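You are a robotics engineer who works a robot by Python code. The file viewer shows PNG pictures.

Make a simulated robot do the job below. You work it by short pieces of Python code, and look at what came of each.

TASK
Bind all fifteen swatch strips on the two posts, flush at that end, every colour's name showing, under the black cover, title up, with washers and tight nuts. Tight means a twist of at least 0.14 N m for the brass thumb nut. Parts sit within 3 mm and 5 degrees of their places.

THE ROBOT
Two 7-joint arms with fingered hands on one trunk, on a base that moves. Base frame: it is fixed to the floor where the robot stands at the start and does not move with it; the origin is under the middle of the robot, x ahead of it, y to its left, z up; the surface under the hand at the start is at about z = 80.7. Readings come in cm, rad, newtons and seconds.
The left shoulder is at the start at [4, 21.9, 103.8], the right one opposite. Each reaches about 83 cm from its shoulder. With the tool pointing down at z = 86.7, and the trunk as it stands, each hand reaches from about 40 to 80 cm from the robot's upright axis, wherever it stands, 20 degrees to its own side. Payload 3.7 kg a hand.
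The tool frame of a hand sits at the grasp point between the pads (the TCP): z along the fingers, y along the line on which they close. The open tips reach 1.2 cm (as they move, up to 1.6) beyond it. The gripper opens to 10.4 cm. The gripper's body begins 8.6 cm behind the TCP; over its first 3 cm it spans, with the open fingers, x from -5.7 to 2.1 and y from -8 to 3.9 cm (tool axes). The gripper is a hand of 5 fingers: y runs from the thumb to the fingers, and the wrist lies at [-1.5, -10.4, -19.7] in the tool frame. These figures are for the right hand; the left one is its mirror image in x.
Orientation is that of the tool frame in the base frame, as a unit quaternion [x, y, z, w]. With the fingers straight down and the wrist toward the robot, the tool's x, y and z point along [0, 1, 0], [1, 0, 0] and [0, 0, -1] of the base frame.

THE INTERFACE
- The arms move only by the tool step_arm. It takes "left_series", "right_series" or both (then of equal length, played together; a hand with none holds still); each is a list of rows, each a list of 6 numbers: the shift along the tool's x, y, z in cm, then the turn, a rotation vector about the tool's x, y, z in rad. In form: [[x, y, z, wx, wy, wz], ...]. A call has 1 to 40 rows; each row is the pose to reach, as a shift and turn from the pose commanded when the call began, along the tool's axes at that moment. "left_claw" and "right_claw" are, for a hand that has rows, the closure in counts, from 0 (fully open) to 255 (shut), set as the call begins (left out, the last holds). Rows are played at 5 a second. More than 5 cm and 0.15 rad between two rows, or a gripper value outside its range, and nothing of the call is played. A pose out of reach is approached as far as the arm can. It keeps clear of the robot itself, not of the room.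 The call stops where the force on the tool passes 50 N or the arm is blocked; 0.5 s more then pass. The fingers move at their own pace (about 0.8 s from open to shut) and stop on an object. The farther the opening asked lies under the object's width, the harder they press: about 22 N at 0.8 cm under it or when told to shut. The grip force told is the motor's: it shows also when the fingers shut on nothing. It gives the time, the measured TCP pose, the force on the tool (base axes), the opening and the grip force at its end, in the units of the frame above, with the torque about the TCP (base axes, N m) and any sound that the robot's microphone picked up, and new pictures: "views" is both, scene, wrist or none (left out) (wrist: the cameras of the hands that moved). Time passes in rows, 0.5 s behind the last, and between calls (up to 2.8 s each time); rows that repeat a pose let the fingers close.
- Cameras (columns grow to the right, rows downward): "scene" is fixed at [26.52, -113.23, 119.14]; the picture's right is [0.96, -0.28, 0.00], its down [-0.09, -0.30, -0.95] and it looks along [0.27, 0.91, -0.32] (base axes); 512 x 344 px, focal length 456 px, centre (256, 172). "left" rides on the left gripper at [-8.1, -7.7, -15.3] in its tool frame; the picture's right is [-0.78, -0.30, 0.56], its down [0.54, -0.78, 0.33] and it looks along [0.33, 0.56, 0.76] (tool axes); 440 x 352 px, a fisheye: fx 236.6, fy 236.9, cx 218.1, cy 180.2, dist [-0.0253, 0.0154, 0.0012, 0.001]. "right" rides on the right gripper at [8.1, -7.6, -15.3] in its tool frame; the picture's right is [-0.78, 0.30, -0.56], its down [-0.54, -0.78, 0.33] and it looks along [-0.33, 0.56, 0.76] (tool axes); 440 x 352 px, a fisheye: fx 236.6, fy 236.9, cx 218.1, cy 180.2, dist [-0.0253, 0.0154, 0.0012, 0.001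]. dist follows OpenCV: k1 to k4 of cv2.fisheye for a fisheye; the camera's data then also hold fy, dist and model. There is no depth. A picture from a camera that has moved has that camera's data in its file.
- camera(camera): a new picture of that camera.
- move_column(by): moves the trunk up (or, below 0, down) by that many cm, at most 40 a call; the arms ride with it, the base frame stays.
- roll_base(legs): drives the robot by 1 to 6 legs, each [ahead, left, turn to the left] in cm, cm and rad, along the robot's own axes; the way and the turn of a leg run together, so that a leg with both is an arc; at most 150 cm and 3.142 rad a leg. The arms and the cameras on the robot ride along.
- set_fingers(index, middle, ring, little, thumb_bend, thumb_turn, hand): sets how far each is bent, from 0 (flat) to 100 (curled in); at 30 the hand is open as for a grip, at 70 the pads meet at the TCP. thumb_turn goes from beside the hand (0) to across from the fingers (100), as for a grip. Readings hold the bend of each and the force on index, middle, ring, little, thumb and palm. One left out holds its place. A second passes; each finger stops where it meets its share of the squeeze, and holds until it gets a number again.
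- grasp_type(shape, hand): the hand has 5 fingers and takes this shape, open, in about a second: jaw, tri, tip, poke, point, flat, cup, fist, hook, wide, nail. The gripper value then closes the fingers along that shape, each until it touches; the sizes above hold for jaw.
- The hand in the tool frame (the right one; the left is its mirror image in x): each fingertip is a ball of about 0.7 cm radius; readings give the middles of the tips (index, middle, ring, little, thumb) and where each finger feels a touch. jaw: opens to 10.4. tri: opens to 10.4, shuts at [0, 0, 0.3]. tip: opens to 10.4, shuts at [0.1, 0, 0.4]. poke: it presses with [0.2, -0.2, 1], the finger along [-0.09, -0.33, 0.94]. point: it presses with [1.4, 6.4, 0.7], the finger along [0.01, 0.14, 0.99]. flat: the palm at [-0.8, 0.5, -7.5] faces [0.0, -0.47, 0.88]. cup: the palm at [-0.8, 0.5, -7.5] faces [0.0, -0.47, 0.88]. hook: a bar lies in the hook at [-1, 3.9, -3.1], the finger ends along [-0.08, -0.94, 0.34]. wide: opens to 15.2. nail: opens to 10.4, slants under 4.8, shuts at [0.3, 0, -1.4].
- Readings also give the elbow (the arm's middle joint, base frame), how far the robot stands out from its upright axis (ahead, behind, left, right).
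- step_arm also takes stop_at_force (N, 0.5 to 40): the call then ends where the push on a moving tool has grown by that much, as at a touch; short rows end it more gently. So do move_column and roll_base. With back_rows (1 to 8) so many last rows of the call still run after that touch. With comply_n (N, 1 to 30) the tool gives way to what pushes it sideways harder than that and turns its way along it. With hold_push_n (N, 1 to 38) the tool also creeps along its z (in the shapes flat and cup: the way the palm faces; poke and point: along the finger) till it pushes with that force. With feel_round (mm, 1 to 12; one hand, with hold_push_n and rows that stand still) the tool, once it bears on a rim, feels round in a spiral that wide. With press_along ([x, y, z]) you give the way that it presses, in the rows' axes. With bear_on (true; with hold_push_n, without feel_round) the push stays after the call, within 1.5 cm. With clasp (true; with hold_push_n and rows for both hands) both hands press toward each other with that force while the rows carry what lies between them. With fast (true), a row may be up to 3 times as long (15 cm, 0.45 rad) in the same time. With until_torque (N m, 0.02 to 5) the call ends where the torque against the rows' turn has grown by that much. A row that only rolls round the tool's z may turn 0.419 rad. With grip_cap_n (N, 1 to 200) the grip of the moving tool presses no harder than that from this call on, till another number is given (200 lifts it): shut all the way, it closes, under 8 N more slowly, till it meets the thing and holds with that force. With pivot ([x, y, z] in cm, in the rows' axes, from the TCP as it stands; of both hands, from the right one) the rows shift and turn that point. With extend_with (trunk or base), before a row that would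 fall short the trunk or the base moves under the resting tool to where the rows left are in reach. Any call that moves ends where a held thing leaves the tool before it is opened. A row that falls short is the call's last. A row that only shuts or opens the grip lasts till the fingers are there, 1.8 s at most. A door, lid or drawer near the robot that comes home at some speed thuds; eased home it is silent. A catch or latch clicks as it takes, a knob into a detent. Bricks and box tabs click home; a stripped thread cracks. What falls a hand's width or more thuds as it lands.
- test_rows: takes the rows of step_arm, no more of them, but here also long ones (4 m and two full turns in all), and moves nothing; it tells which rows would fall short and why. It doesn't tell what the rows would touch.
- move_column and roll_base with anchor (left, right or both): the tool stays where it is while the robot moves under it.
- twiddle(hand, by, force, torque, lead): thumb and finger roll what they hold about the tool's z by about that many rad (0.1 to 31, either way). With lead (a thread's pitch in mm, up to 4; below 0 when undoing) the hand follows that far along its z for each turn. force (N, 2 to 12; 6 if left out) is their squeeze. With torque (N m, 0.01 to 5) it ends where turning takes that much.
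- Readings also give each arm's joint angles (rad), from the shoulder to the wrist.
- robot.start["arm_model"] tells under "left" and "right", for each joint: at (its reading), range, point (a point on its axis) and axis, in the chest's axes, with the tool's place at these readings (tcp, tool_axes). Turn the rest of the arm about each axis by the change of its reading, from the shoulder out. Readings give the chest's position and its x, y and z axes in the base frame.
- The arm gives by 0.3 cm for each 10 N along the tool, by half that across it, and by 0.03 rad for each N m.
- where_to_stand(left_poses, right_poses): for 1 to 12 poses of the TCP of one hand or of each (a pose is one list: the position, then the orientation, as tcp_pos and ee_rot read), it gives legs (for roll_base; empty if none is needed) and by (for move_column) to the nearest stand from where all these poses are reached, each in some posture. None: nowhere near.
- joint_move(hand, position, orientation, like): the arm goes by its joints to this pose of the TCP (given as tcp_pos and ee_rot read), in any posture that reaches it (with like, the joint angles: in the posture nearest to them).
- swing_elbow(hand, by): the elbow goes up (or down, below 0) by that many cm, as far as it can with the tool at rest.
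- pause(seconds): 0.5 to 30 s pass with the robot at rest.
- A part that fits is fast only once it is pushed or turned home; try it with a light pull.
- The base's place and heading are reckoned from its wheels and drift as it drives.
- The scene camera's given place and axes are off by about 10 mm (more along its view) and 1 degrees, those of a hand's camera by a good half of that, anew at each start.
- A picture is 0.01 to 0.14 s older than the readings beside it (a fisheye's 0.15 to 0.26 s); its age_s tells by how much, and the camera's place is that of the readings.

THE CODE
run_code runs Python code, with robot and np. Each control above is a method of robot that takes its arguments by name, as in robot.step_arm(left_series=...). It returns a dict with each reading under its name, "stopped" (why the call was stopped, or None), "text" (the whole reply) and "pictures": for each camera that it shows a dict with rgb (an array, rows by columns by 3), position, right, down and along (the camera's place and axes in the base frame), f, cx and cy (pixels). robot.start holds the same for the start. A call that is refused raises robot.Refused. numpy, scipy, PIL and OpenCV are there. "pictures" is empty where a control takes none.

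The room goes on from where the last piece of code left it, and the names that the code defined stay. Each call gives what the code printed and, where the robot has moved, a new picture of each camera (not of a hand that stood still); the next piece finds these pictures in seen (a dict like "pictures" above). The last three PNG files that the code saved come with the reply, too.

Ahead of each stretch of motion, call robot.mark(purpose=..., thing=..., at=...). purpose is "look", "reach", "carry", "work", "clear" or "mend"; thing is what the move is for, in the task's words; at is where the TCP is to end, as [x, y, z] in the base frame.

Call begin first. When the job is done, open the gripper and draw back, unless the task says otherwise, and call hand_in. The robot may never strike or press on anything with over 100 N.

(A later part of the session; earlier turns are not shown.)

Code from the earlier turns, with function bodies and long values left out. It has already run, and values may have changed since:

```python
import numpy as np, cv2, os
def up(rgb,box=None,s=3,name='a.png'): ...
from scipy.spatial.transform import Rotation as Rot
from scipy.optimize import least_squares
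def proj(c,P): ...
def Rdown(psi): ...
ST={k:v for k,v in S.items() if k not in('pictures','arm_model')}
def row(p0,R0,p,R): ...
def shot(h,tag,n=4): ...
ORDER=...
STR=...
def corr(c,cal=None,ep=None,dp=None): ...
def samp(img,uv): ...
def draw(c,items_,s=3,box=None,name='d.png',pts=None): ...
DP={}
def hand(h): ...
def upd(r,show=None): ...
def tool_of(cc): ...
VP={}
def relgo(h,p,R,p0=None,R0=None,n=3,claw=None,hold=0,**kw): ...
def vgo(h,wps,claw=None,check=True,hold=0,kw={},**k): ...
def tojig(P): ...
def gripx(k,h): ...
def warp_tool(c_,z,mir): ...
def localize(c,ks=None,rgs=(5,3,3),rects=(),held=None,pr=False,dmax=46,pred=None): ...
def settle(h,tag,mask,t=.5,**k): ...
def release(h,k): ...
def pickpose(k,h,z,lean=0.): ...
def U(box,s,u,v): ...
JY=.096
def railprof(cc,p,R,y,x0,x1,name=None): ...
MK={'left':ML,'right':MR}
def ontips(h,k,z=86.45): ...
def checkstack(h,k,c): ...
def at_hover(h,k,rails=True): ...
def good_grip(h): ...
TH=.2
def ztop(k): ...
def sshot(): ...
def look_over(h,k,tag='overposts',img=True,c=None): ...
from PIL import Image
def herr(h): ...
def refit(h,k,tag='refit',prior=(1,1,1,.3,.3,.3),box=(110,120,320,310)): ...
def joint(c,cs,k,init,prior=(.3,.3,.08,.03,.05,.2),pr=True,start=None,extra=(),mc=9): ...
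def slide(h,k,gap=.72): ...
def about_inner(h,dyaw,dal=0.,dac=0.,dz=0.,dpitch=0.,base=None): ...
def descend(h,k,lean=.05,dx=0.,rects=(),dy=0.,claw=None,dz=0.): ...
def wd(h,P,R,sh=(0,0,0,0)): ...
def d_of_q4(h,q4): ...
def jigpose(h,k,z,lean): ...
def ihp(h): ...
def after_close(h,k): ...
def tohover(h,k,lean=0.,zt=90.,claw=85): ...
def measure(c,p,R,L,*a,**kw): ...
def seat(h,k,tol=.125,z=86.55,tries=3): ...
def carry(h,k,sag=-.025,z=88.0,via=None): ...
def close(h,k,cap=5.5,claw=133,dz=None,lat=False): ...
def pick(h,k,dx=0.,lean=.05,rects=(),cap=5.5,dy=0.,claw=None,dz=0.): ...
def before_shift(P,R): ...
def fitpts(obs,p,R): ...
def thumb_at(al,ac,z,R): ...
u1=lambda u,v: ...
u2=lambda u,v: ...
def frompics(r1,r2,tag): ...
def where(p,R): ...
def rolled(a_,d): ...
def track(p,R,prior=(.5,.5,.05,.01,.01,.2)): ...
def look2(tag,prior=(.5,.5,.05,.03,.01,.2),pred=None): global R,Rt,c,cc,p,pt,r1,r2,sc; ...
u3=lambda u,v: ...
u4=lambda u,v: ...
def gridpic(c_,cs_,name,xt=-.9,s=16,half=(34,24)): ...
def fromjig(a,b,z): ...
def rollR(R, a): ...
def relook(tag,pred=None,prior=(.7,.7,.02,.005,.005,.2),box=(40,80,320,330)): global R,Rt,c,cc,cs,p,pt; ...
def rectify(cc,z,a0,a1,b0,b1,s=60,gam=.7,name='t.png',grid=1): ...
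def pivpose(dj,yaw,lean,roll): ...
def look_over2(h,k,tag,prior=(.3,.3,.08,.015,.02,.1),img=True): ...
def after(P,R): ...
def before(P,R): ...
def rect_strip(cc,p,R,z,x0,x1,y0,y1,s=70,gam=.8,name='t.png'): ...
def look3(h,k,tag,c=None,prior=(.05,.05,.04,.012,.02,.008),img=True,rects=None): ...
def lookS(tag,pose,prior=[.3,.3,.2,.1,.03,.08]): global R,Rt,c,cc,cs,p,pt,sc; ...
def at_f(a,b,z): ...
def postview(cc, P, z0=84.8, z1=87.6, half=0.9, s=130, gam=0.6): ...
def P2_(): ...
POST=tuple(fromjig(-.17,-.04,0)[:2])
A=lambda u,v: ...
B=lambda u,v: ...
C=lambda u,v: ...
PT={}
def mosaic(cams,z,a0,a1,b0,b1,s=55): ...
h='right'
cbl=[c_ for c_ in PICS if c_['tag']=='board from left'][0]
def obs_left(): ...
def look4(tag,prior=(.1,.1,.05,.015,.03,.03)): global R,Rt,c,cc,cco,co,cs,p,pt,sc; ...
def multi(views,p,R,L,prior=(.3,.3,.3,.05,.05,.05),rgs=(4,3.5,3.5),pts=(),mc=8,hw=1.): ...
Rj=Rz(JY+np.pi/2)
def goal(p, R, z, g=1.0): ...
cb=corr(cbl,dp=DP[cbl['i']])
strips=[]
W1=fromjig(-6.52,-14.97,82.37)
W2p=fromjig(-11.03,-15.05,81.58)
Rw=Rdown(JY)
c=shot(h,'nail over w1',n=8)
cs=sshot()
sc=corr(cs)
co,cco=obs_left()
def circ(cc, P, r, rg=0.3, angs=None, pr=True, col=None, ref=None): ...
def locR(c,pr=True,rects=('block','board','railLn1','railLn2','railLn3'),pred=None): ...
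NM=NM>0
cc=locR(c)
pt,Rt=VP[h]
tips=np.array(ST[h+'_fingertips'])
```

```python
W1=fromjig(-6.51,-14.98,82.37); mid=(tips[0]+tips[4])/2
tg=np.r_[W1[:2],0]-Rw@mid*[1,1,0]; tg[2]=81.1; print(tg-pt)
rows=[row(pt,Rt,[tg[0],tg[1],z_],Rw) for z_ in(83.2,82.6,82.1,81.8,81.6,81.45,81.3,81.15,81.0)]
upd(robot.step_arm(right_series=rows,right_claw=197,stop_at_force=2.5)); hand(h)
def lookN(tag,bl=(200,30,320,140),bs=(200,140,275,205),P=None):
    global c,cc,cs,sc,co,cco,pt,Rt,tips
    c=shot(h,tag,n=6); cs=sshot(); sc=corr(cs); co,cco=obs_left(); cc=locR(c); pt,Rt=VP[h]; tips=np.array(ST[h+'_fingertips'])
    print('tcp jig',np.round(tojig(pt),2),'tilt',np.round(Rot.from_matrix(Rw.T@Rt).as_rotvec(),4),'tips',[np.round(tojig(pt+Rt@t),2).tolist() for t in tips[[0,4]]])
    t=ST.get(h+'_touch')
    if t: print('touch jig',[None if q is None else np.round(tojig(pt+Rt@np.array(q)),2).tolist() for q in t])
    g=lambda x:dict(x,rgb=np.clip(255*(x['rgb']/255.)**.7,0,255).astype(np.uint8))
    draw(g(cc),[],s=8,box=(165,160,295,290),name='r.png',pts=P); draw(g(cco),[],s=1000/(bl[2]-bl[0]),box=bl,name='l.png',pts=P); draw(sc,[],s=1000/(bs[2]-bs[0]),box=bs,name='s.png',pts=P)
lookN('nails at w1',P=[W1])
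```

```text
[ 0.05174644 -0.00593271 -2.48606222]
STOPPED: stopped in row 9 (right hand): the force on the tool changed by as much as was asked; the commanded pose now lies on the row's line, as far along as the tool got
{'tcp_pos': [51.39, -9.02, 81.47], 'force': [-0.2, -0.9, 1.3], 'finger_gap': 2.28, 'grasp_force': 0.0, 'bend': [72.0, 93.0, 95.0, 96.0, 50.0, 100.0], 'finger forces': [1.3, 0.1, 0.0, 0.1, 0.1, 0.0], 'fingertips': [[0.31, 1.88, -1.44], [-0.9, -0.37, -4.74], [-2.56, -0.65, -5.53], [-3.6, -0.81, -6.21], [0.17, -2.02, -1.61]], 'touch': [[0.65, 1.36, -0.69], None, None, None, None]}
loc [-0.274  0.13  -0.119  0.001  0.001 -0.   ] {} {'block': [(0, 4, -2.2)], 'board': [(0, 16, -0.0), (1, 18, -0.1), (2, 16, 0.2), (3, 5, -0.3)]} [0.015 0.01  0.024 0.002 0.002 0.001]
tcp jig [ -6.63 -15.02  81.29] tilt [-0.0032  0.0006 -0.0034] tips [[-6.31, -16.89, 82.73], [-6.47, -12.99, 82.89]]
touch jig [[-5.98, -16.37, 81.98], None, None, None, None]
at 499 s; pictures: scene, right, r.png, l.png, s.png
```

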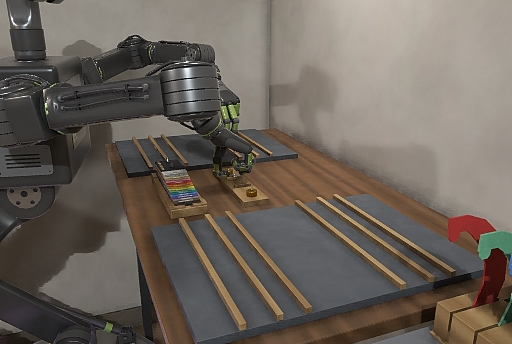

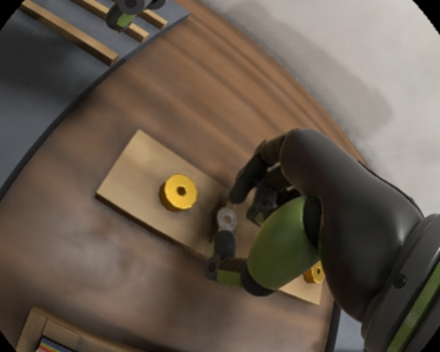

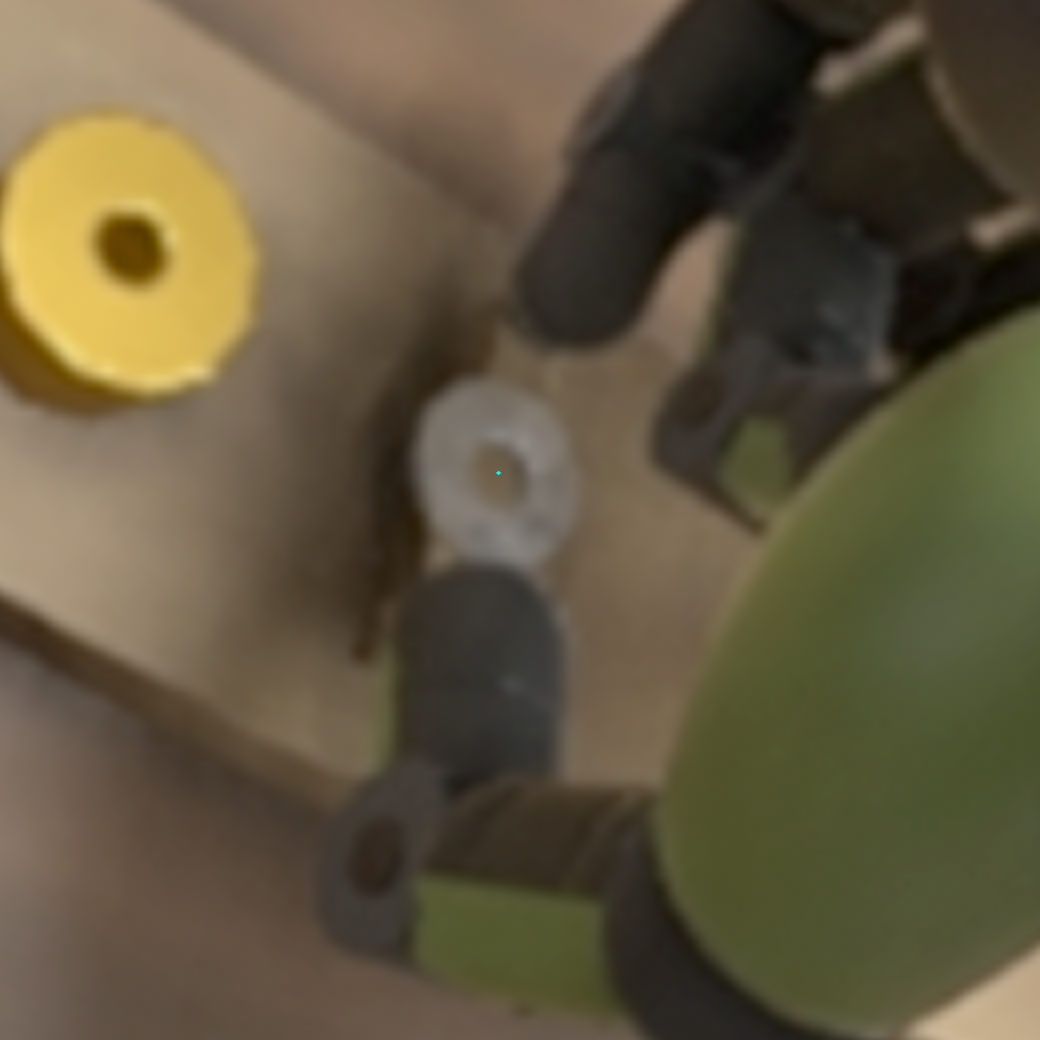

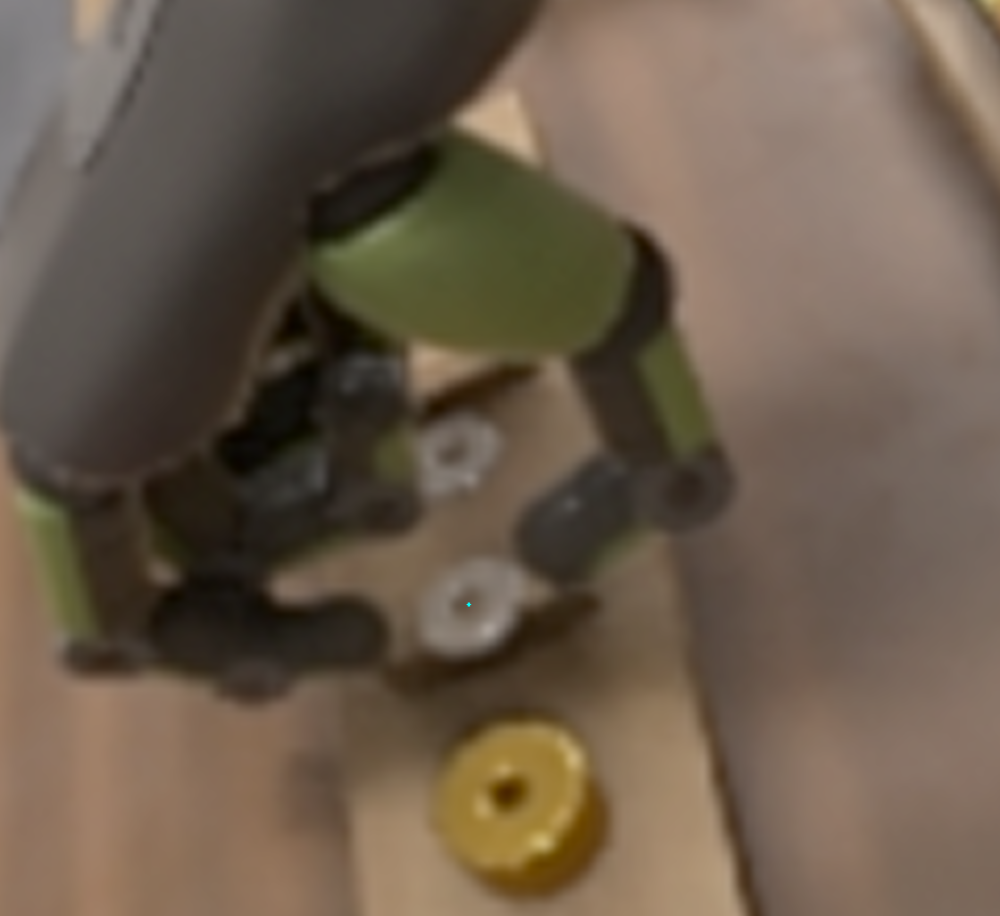

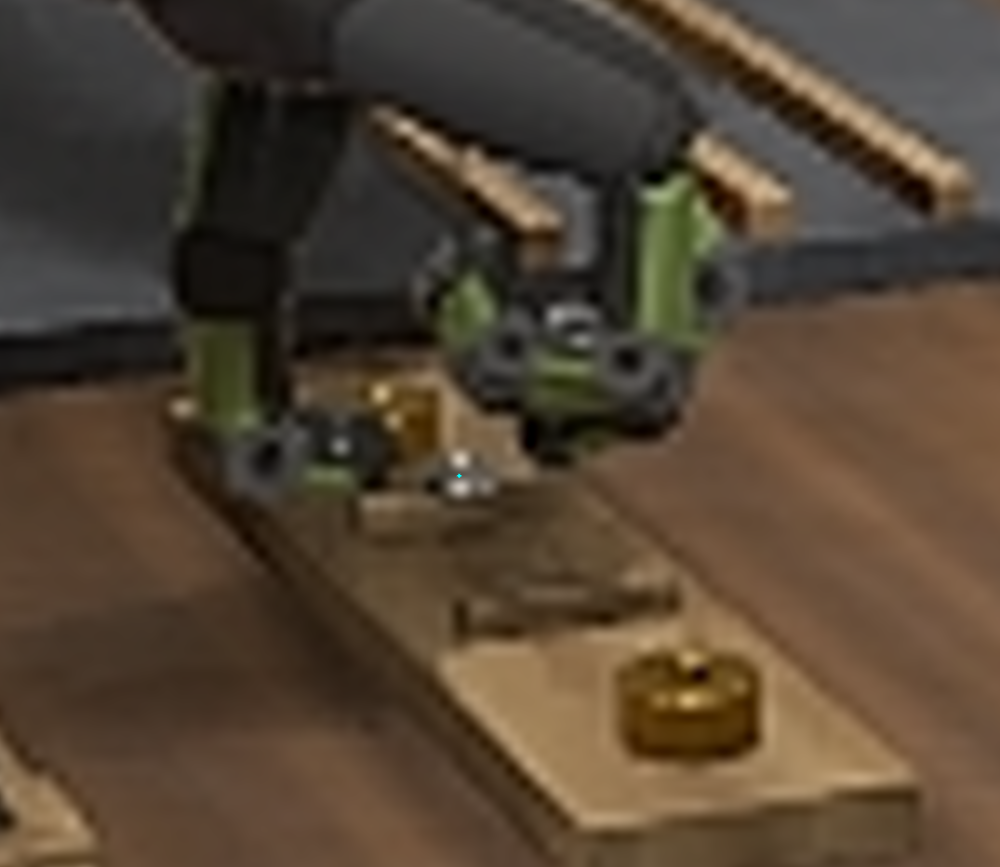

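```python
ni=np.array([.3,1.36,-.69])
def roll_about(q,a,dz=0.,dj=(0,0)):
    pt,Rt=VP[h]; R1=Rt@Rot.from_rotvec([-a,0,0]).as_matrix(); return pt+Rt@q-R1@q+Rj@[dj[0],dj[1],dz],R1
P_,R_=roll_about(ni,.055,-.04,(-.08,0)); relgo(h,P_,R_,n=3,hold=1,stop_at_force=3); hand(h)
lookN('nails at w1',P=[W1])
```

```text
STOPPED: stopped in row 4 (right hand): the force on the tool changed by as much as was asked; the commanded pose now lies on the row's line, as far along as the tool got
{'tcp_pos': [51.37, -9.06, 81.48], 'force': [0.6, -0.6, 0.8], 'finger_gap': 2.35, 'grasp_force': 0.1, 'bend': [71.0, 93.0, 95.0, 96.0, 50.0, 100.0], 'finger forces': [0.0, 0.0, 0.0, 0.0, 0.7, 0.0], 'fingertips': [[0.28, 1.96, -1.38], [-0.9, -0.37, -4.74], [-2.56, -0.65, -5.53], [-3.6, -0.81, -6.21], [0.17, -2.02, -1.61]], 'touch': [None, None, None, None, [0.22, -1.94, -0.73]]}
loc [-0.186  0.109 -0.228  0.001 -0.    -0.001] {} {'board': [(0, 16, 0.0), (1, 18, -0.0), (2, 16, 0.2), (3, 5, -0.3)]} [0.018 0.011 0.026 0.002 0.002 0.002]
tcp jig [ -6.7  -15.06  81.3 ] tilt [-0.0332  0.0007  0.0026] tips [[-6.42, -16.97, 82.74], [-6.52, -12.99, 82.84]]
touch jig [None, None, None, None, [-6.47, -13.1, 81.96]]
at 500 s; pictures: scene, r.png, l.png, s.png
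```

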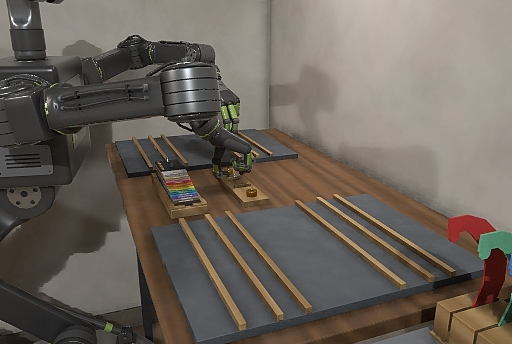

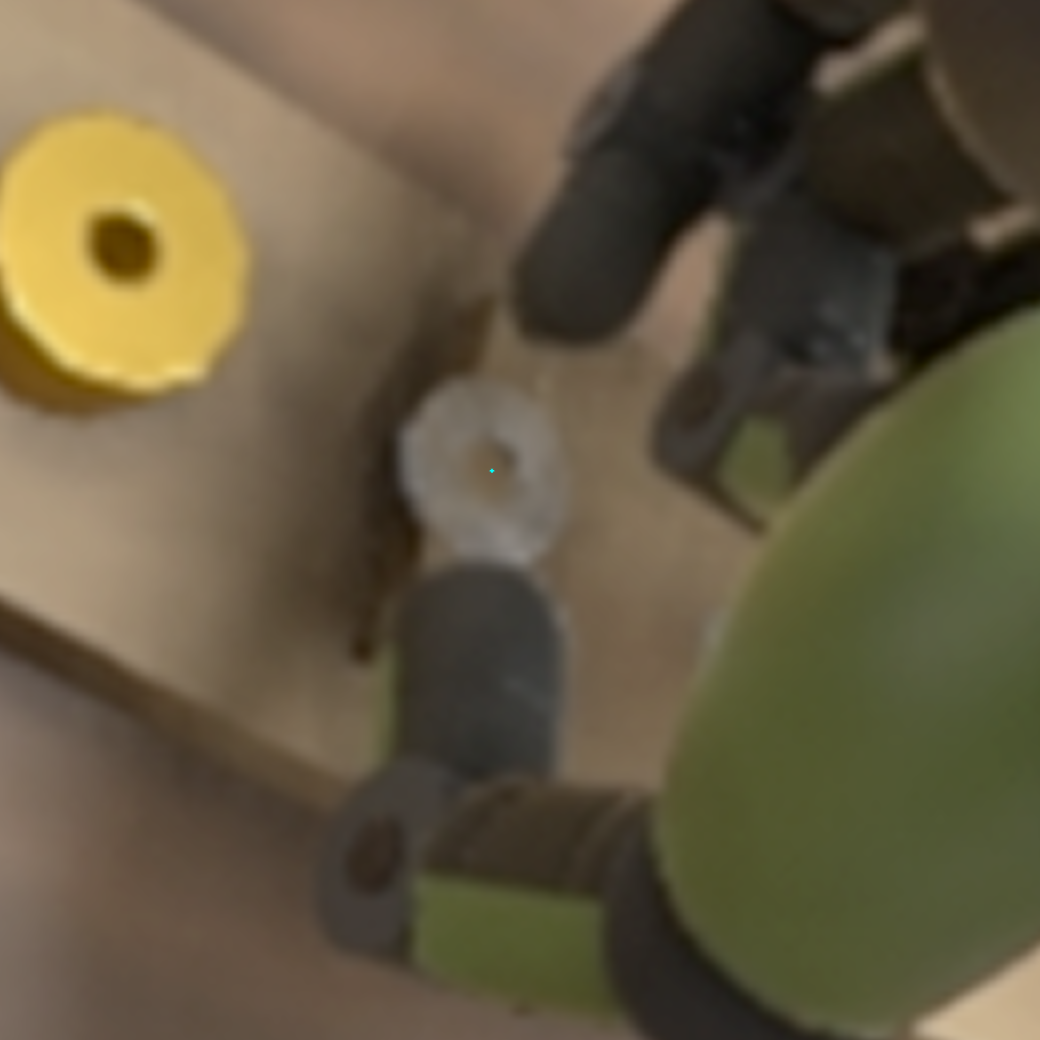

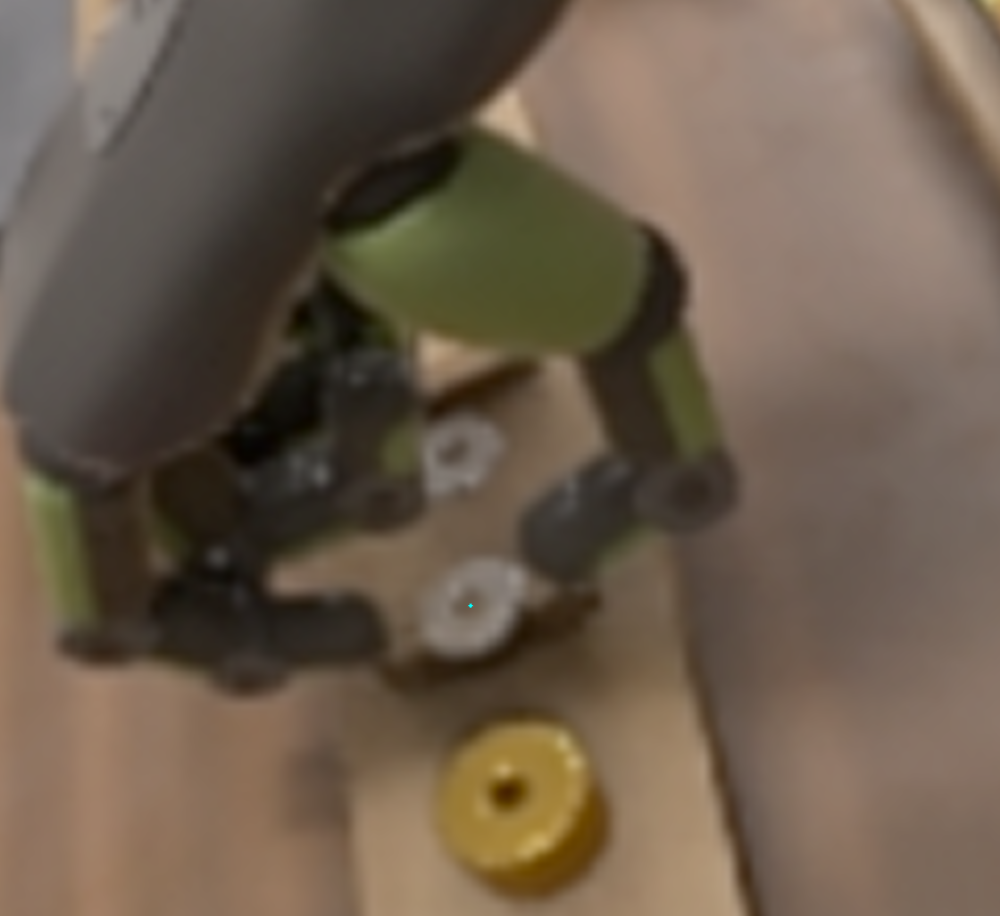

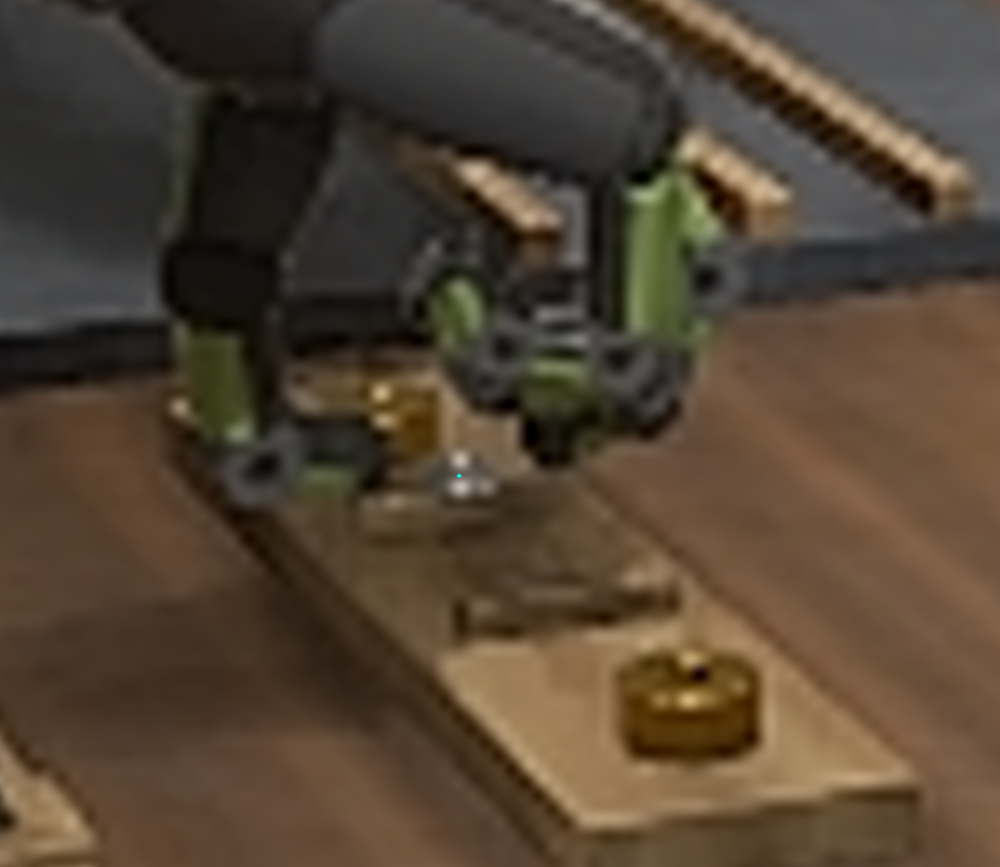

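```python
r=upd(robot.step_arm(right_series=[[0]*6]*8,right_claw=255,grip_cap_n=5,hold_push_n=3)); hand(h)
lookN('w1 pinched',P=[W1])
```

```text
{'tcp_pos': [51.4, -9.03, 81.45], 'force': [0.5, 0.3, 2.4], 'finger_gap': 1.23, 'grasp_force': 5.3, 'bend': [73.0, 100.0, 100.0, 100.0, 50.0, 100.0], 'finger forces': [6.9, 0.1, 0.0, 0.0, 6.8, 0.0], 'fingertips': [[0.29, 1.35, -1.24], [-0.9, -0.34, -5.73], [-2.52, -0.5, -6.33], [-3.73, -0.62, -6.87], [0.29, -1.52, -1.47]], 'touch': [[0.27, 0.81, -0.63], None, None, None, [0.3, -1.1, -0.82]]}
loc [-0.208  0.127 -0.224  0.001 -0.    -0.001] {} {'board': [(0, 16, 0.0), (1, 18, 0.1), (2, 16, 0.1), (3, 4, -0.4)]} [0.018 0.011 0.027 0.002 0.002 0.002]
tcp jig [ -6.65 -15.08  81.27] tilt [-0.0346  0.0012  0.0014] tips [[-6.36, -16.39, 82.55], [-6.36, -13.51, 82.68]]
touch jig [[-6.38, -15.87, 81.93], None, None, None, [-6.35, -13.95, 82.05]]
at 503 s; pictures: scene, right, r.png, l.png, s.png
```

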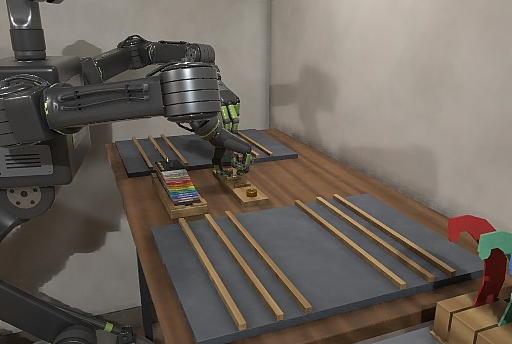

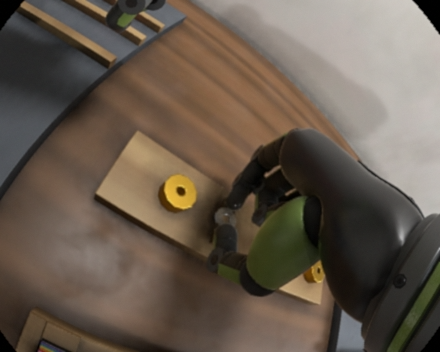

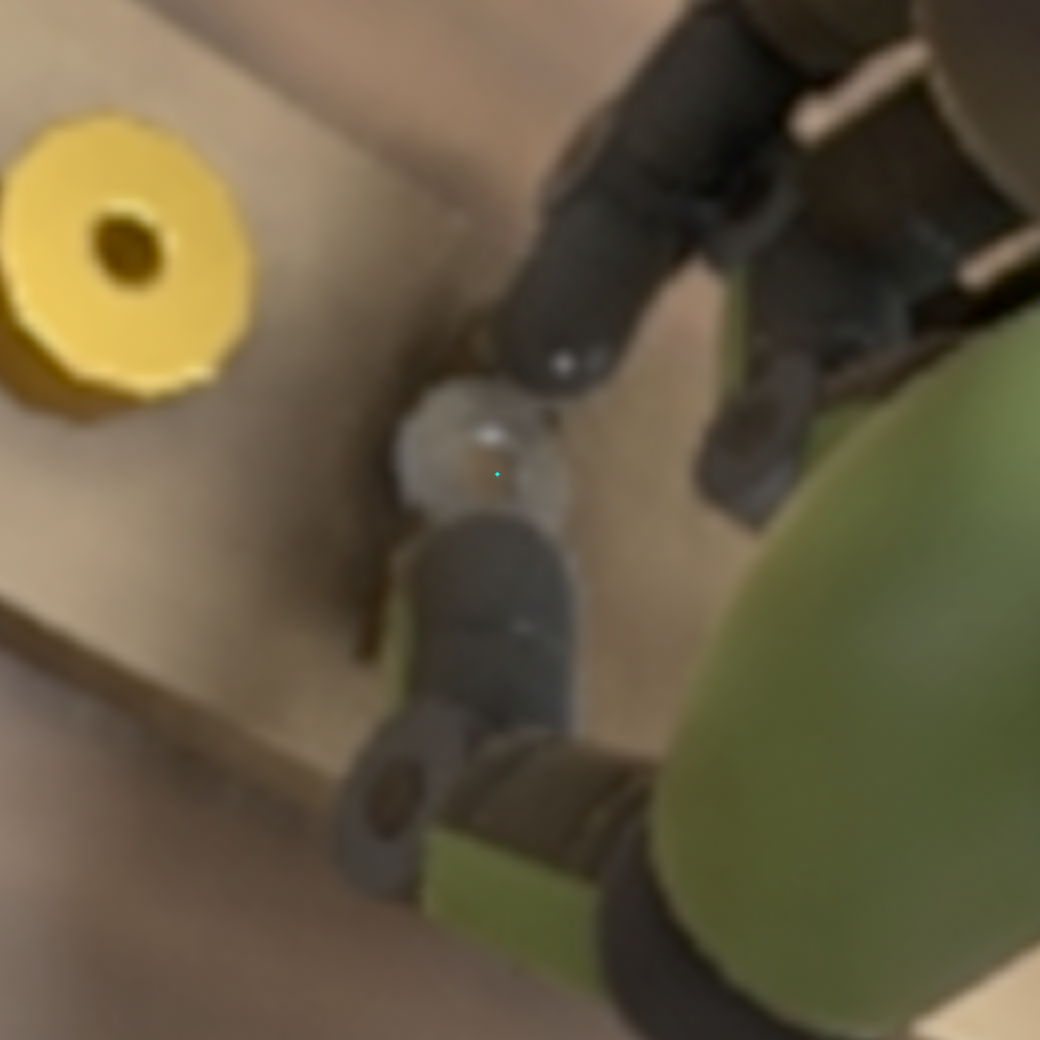

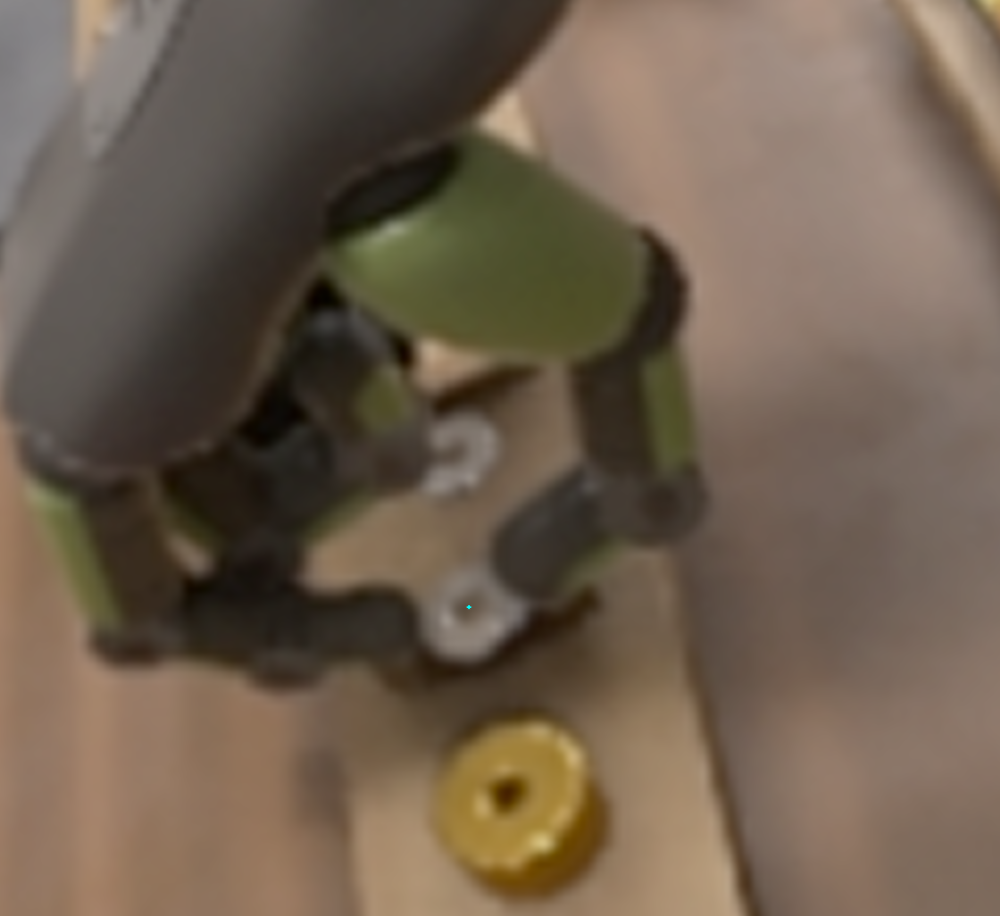

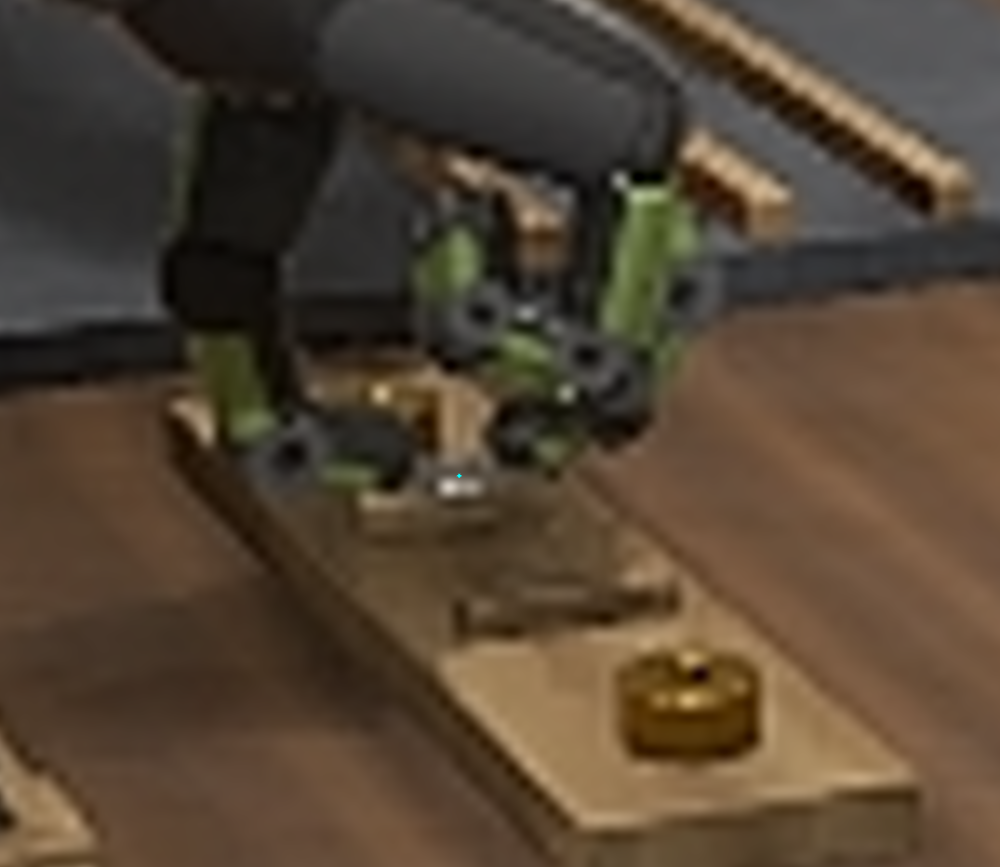

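```python
Pw,_=circ(cc,W1,.9,angs=np.r_[np.arange(.096+.9,.096+2.3,.1),np.arange(.096+4.0,.096+5.4,.1),np.arange(-.6,.9,.15)]); WH=Rt.T@(Pw-pt); print('in tool',np.round(WH,3)); Rwash=Rt.copy(); cpin=c
robot.mark(purpose='carry',thing='washer',at=[float(POST[0]),float(POST[1]),85.0])
rows=[row(pt,Rt,pt+[0,0,z_],Rt) for z_ in(.3,.9,1.7)]
upd(robot.step_arm(right_series=rows+[rows[-1]])); VP[h]=(pt+[0,0,1.7],Rt); hand(h)
lookN('w1 lifted',P=[W1+[0,0,1.7]]); print(np.round(tojig(pt+Rt@WH),2))
```

```text
circle [ -6.451 -14.877  82.37 ] r 0.897 n 8 med 0.002
in tool [ 0.199 -0.167 -1.109]
{'tcp_pos': [51.47, -9.17, 83.16], 'force': [-0.4, 0.5, -0.7], 'finger_gap': 1.11, 'grasp_force': 2.8, 'bend': [73.0, 98.0, 99.0, 100.0, 50.0, 100.0], 'finger forces': [3.2, 0.1, 0.0, 0.0, 3.1, 0.0], 'fingertips': [[0.46, 1.26, -1.26], [-0.82, -0.24, -5.49], [-2.51, -0.62, -6.01], [-3.67, -0.73, -6.66], [0.29, -1.52, -1.47]], 'touch': [[0.32, 0.79, -0.66], None, None, None, [0.17, -0.92, -0.67]]}
loc [-0.271  0.249 -0.445  0.001  0.001 -0.   ] {} {'block': [(2, 4, 0.0)], 'board': [(0, 18, -0.1), (1, 19, 0.0), (2, 16, 0.2), (3, 8, -0.2)]} [0.015 0.011 0.026 0.002 0.002 0.001]
tcp jig [ -6.57 -15.03  82.55] tilt [-0.0351  0.0006  0.0023] tips [[-6.12, -16.25, 83.85], [-6.28, -13.46, 83.97]]
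touch jig [[-6.26, -15.8, 83.24], None, None, None, [-6.4, -14.09, 83.19]]
[ -6.38 -14.83  83.65]
at 504 s; pictures: scene, right, r.png, l.png, s.png
```

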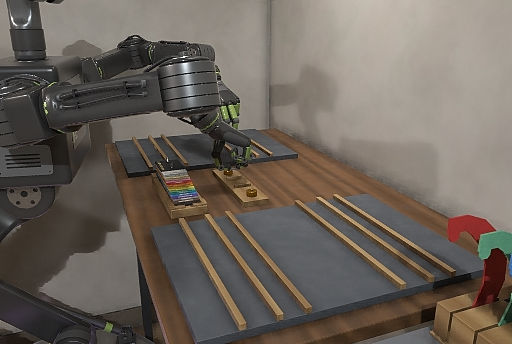

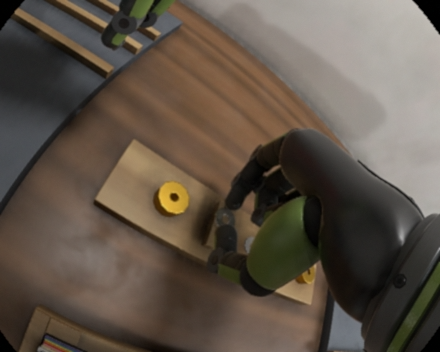

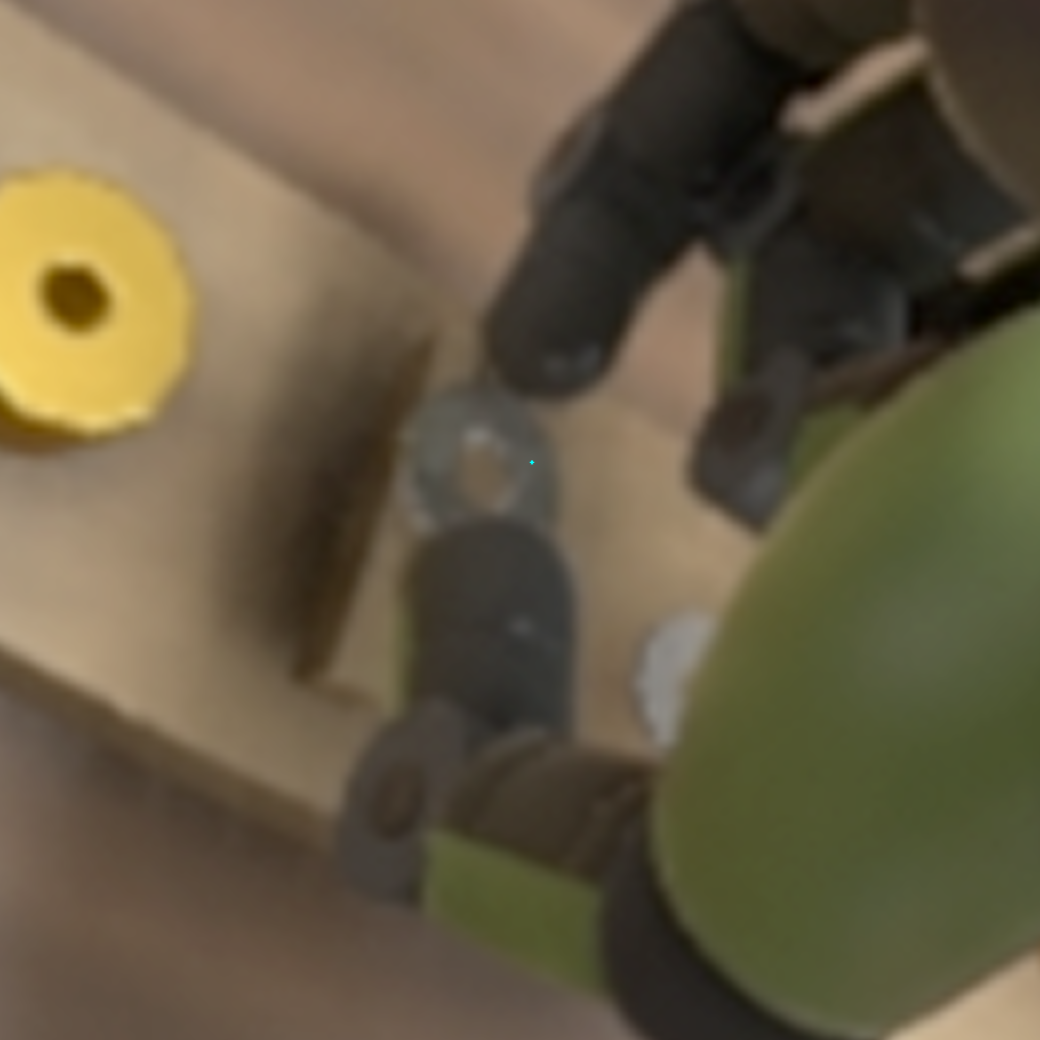

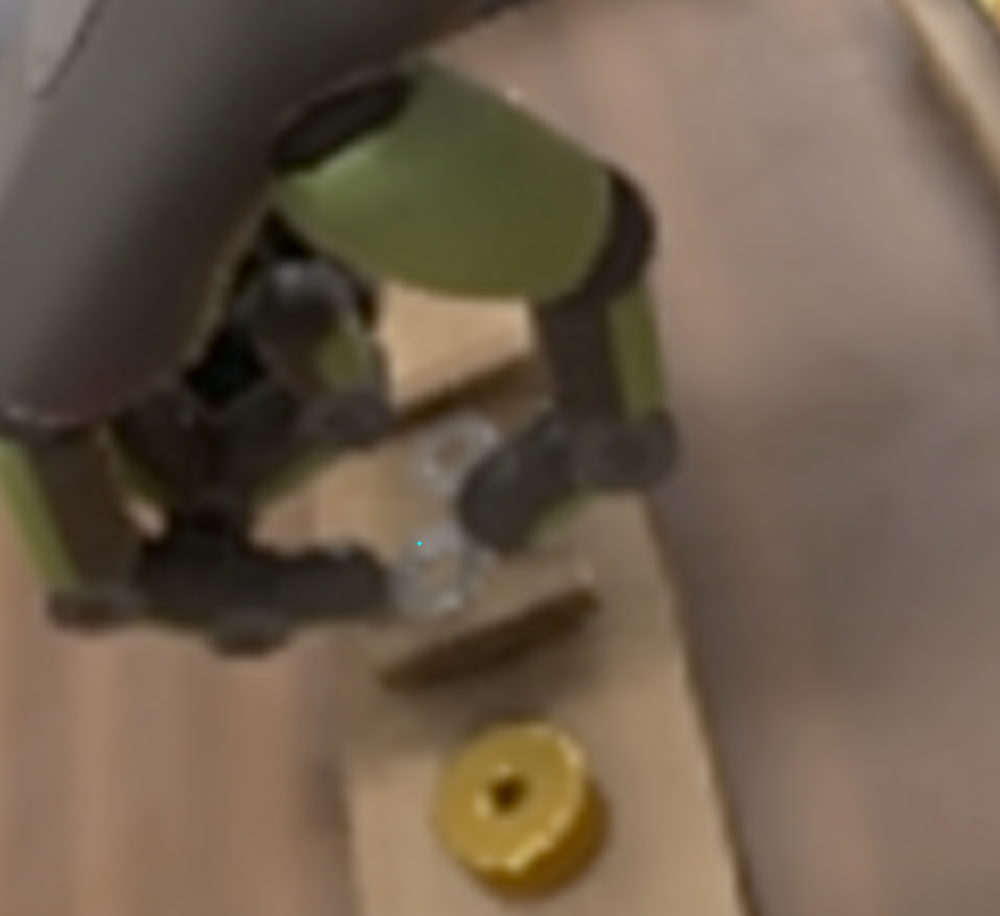

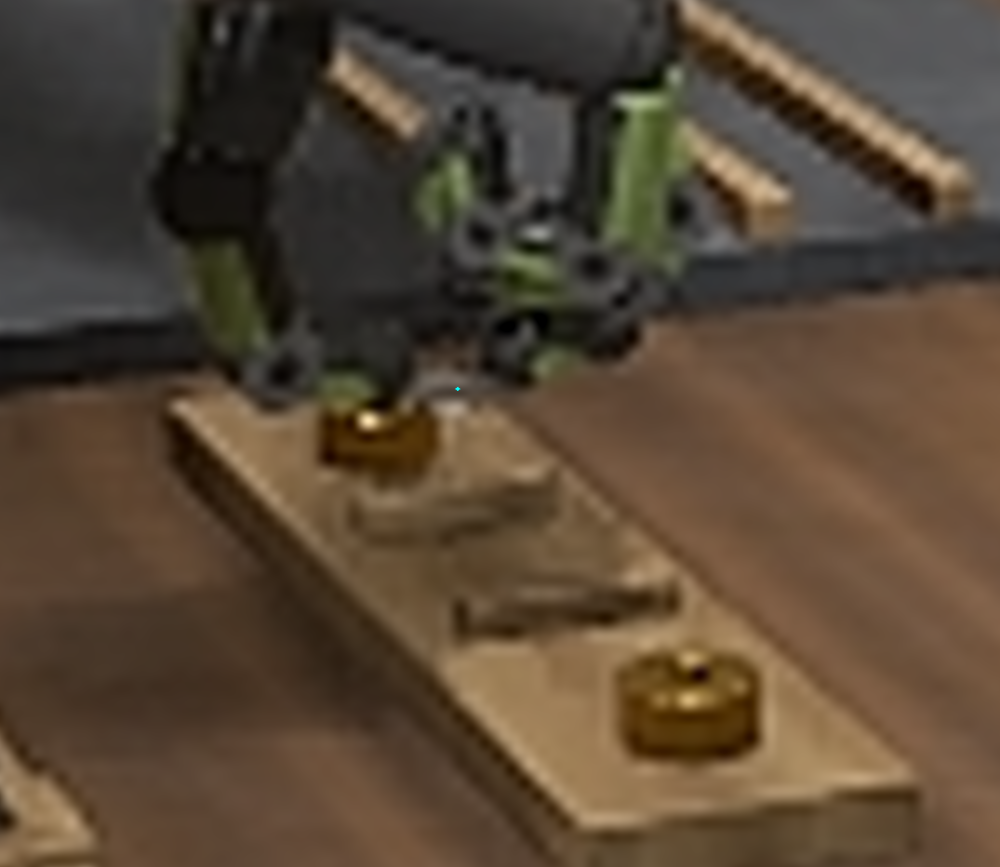

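```python
lookN('w1 lifted 2',bl=(232,80,272,115),bs=(218,155,248,180))
def ring(P,n,r,N=28):
    n=np.array(n,float)/np.linalg.norm(n); a=np.cross(n,[0,1,0]); a/=np.linalg.norm(a); b=np.cross(n,a); t=np.linspace(0,2*np.pi,N,endpoint=False); return P+r*(np.outer(np.cos(t),a)+np.outer(np.sin(t),b))
def gam(x,g=.7): return dict(x,rgb=np.clip(255*(x['rgb']/255.)**g,0,255).astype(np.uint8))
Pw=pt+Rt@WH; print(np.round(tojig(Pw),2)); rp=list(ring(Pw,[0,0,1],.9))+[Pw]
draw(gam(cc),[],s=22,box=(205,198,248,238),name='r.png',pts=rp); draw(gam(cco),[],s=24,box=(232,80,272,115),name='l.png',pts=rp); draw(sc,[],s=30,box=(218,155,248,180),name='s.png',pts=rp)
```

```text
loc [-0.275  0.248 -0.432  0.001  0.001 -0.   ] {} {'block': [(2, 4, 0.0)], 'board': [(0, 18, -0.1), (1, 19, -0.0), (2, 16, 0.2), (3, 4, -0.3)]} [0.016 0.011 0.029 0.002 0.002 0.001]
tcp jig [ -6.57 -15.03  82.56] tilt [-0.0349  0.0001  0.0023] tips [[-6.12, -16.24, 83.87], [-6.28, -13.46, 83.98]]
touch jig [[-6.26, -15.79, 83.25], None, None, None, [-6.4, -14.08, 83.2]]
[ -6.38 -14.82  83.67]
at 504 s; pictures: r.png, l.png, s.png
```

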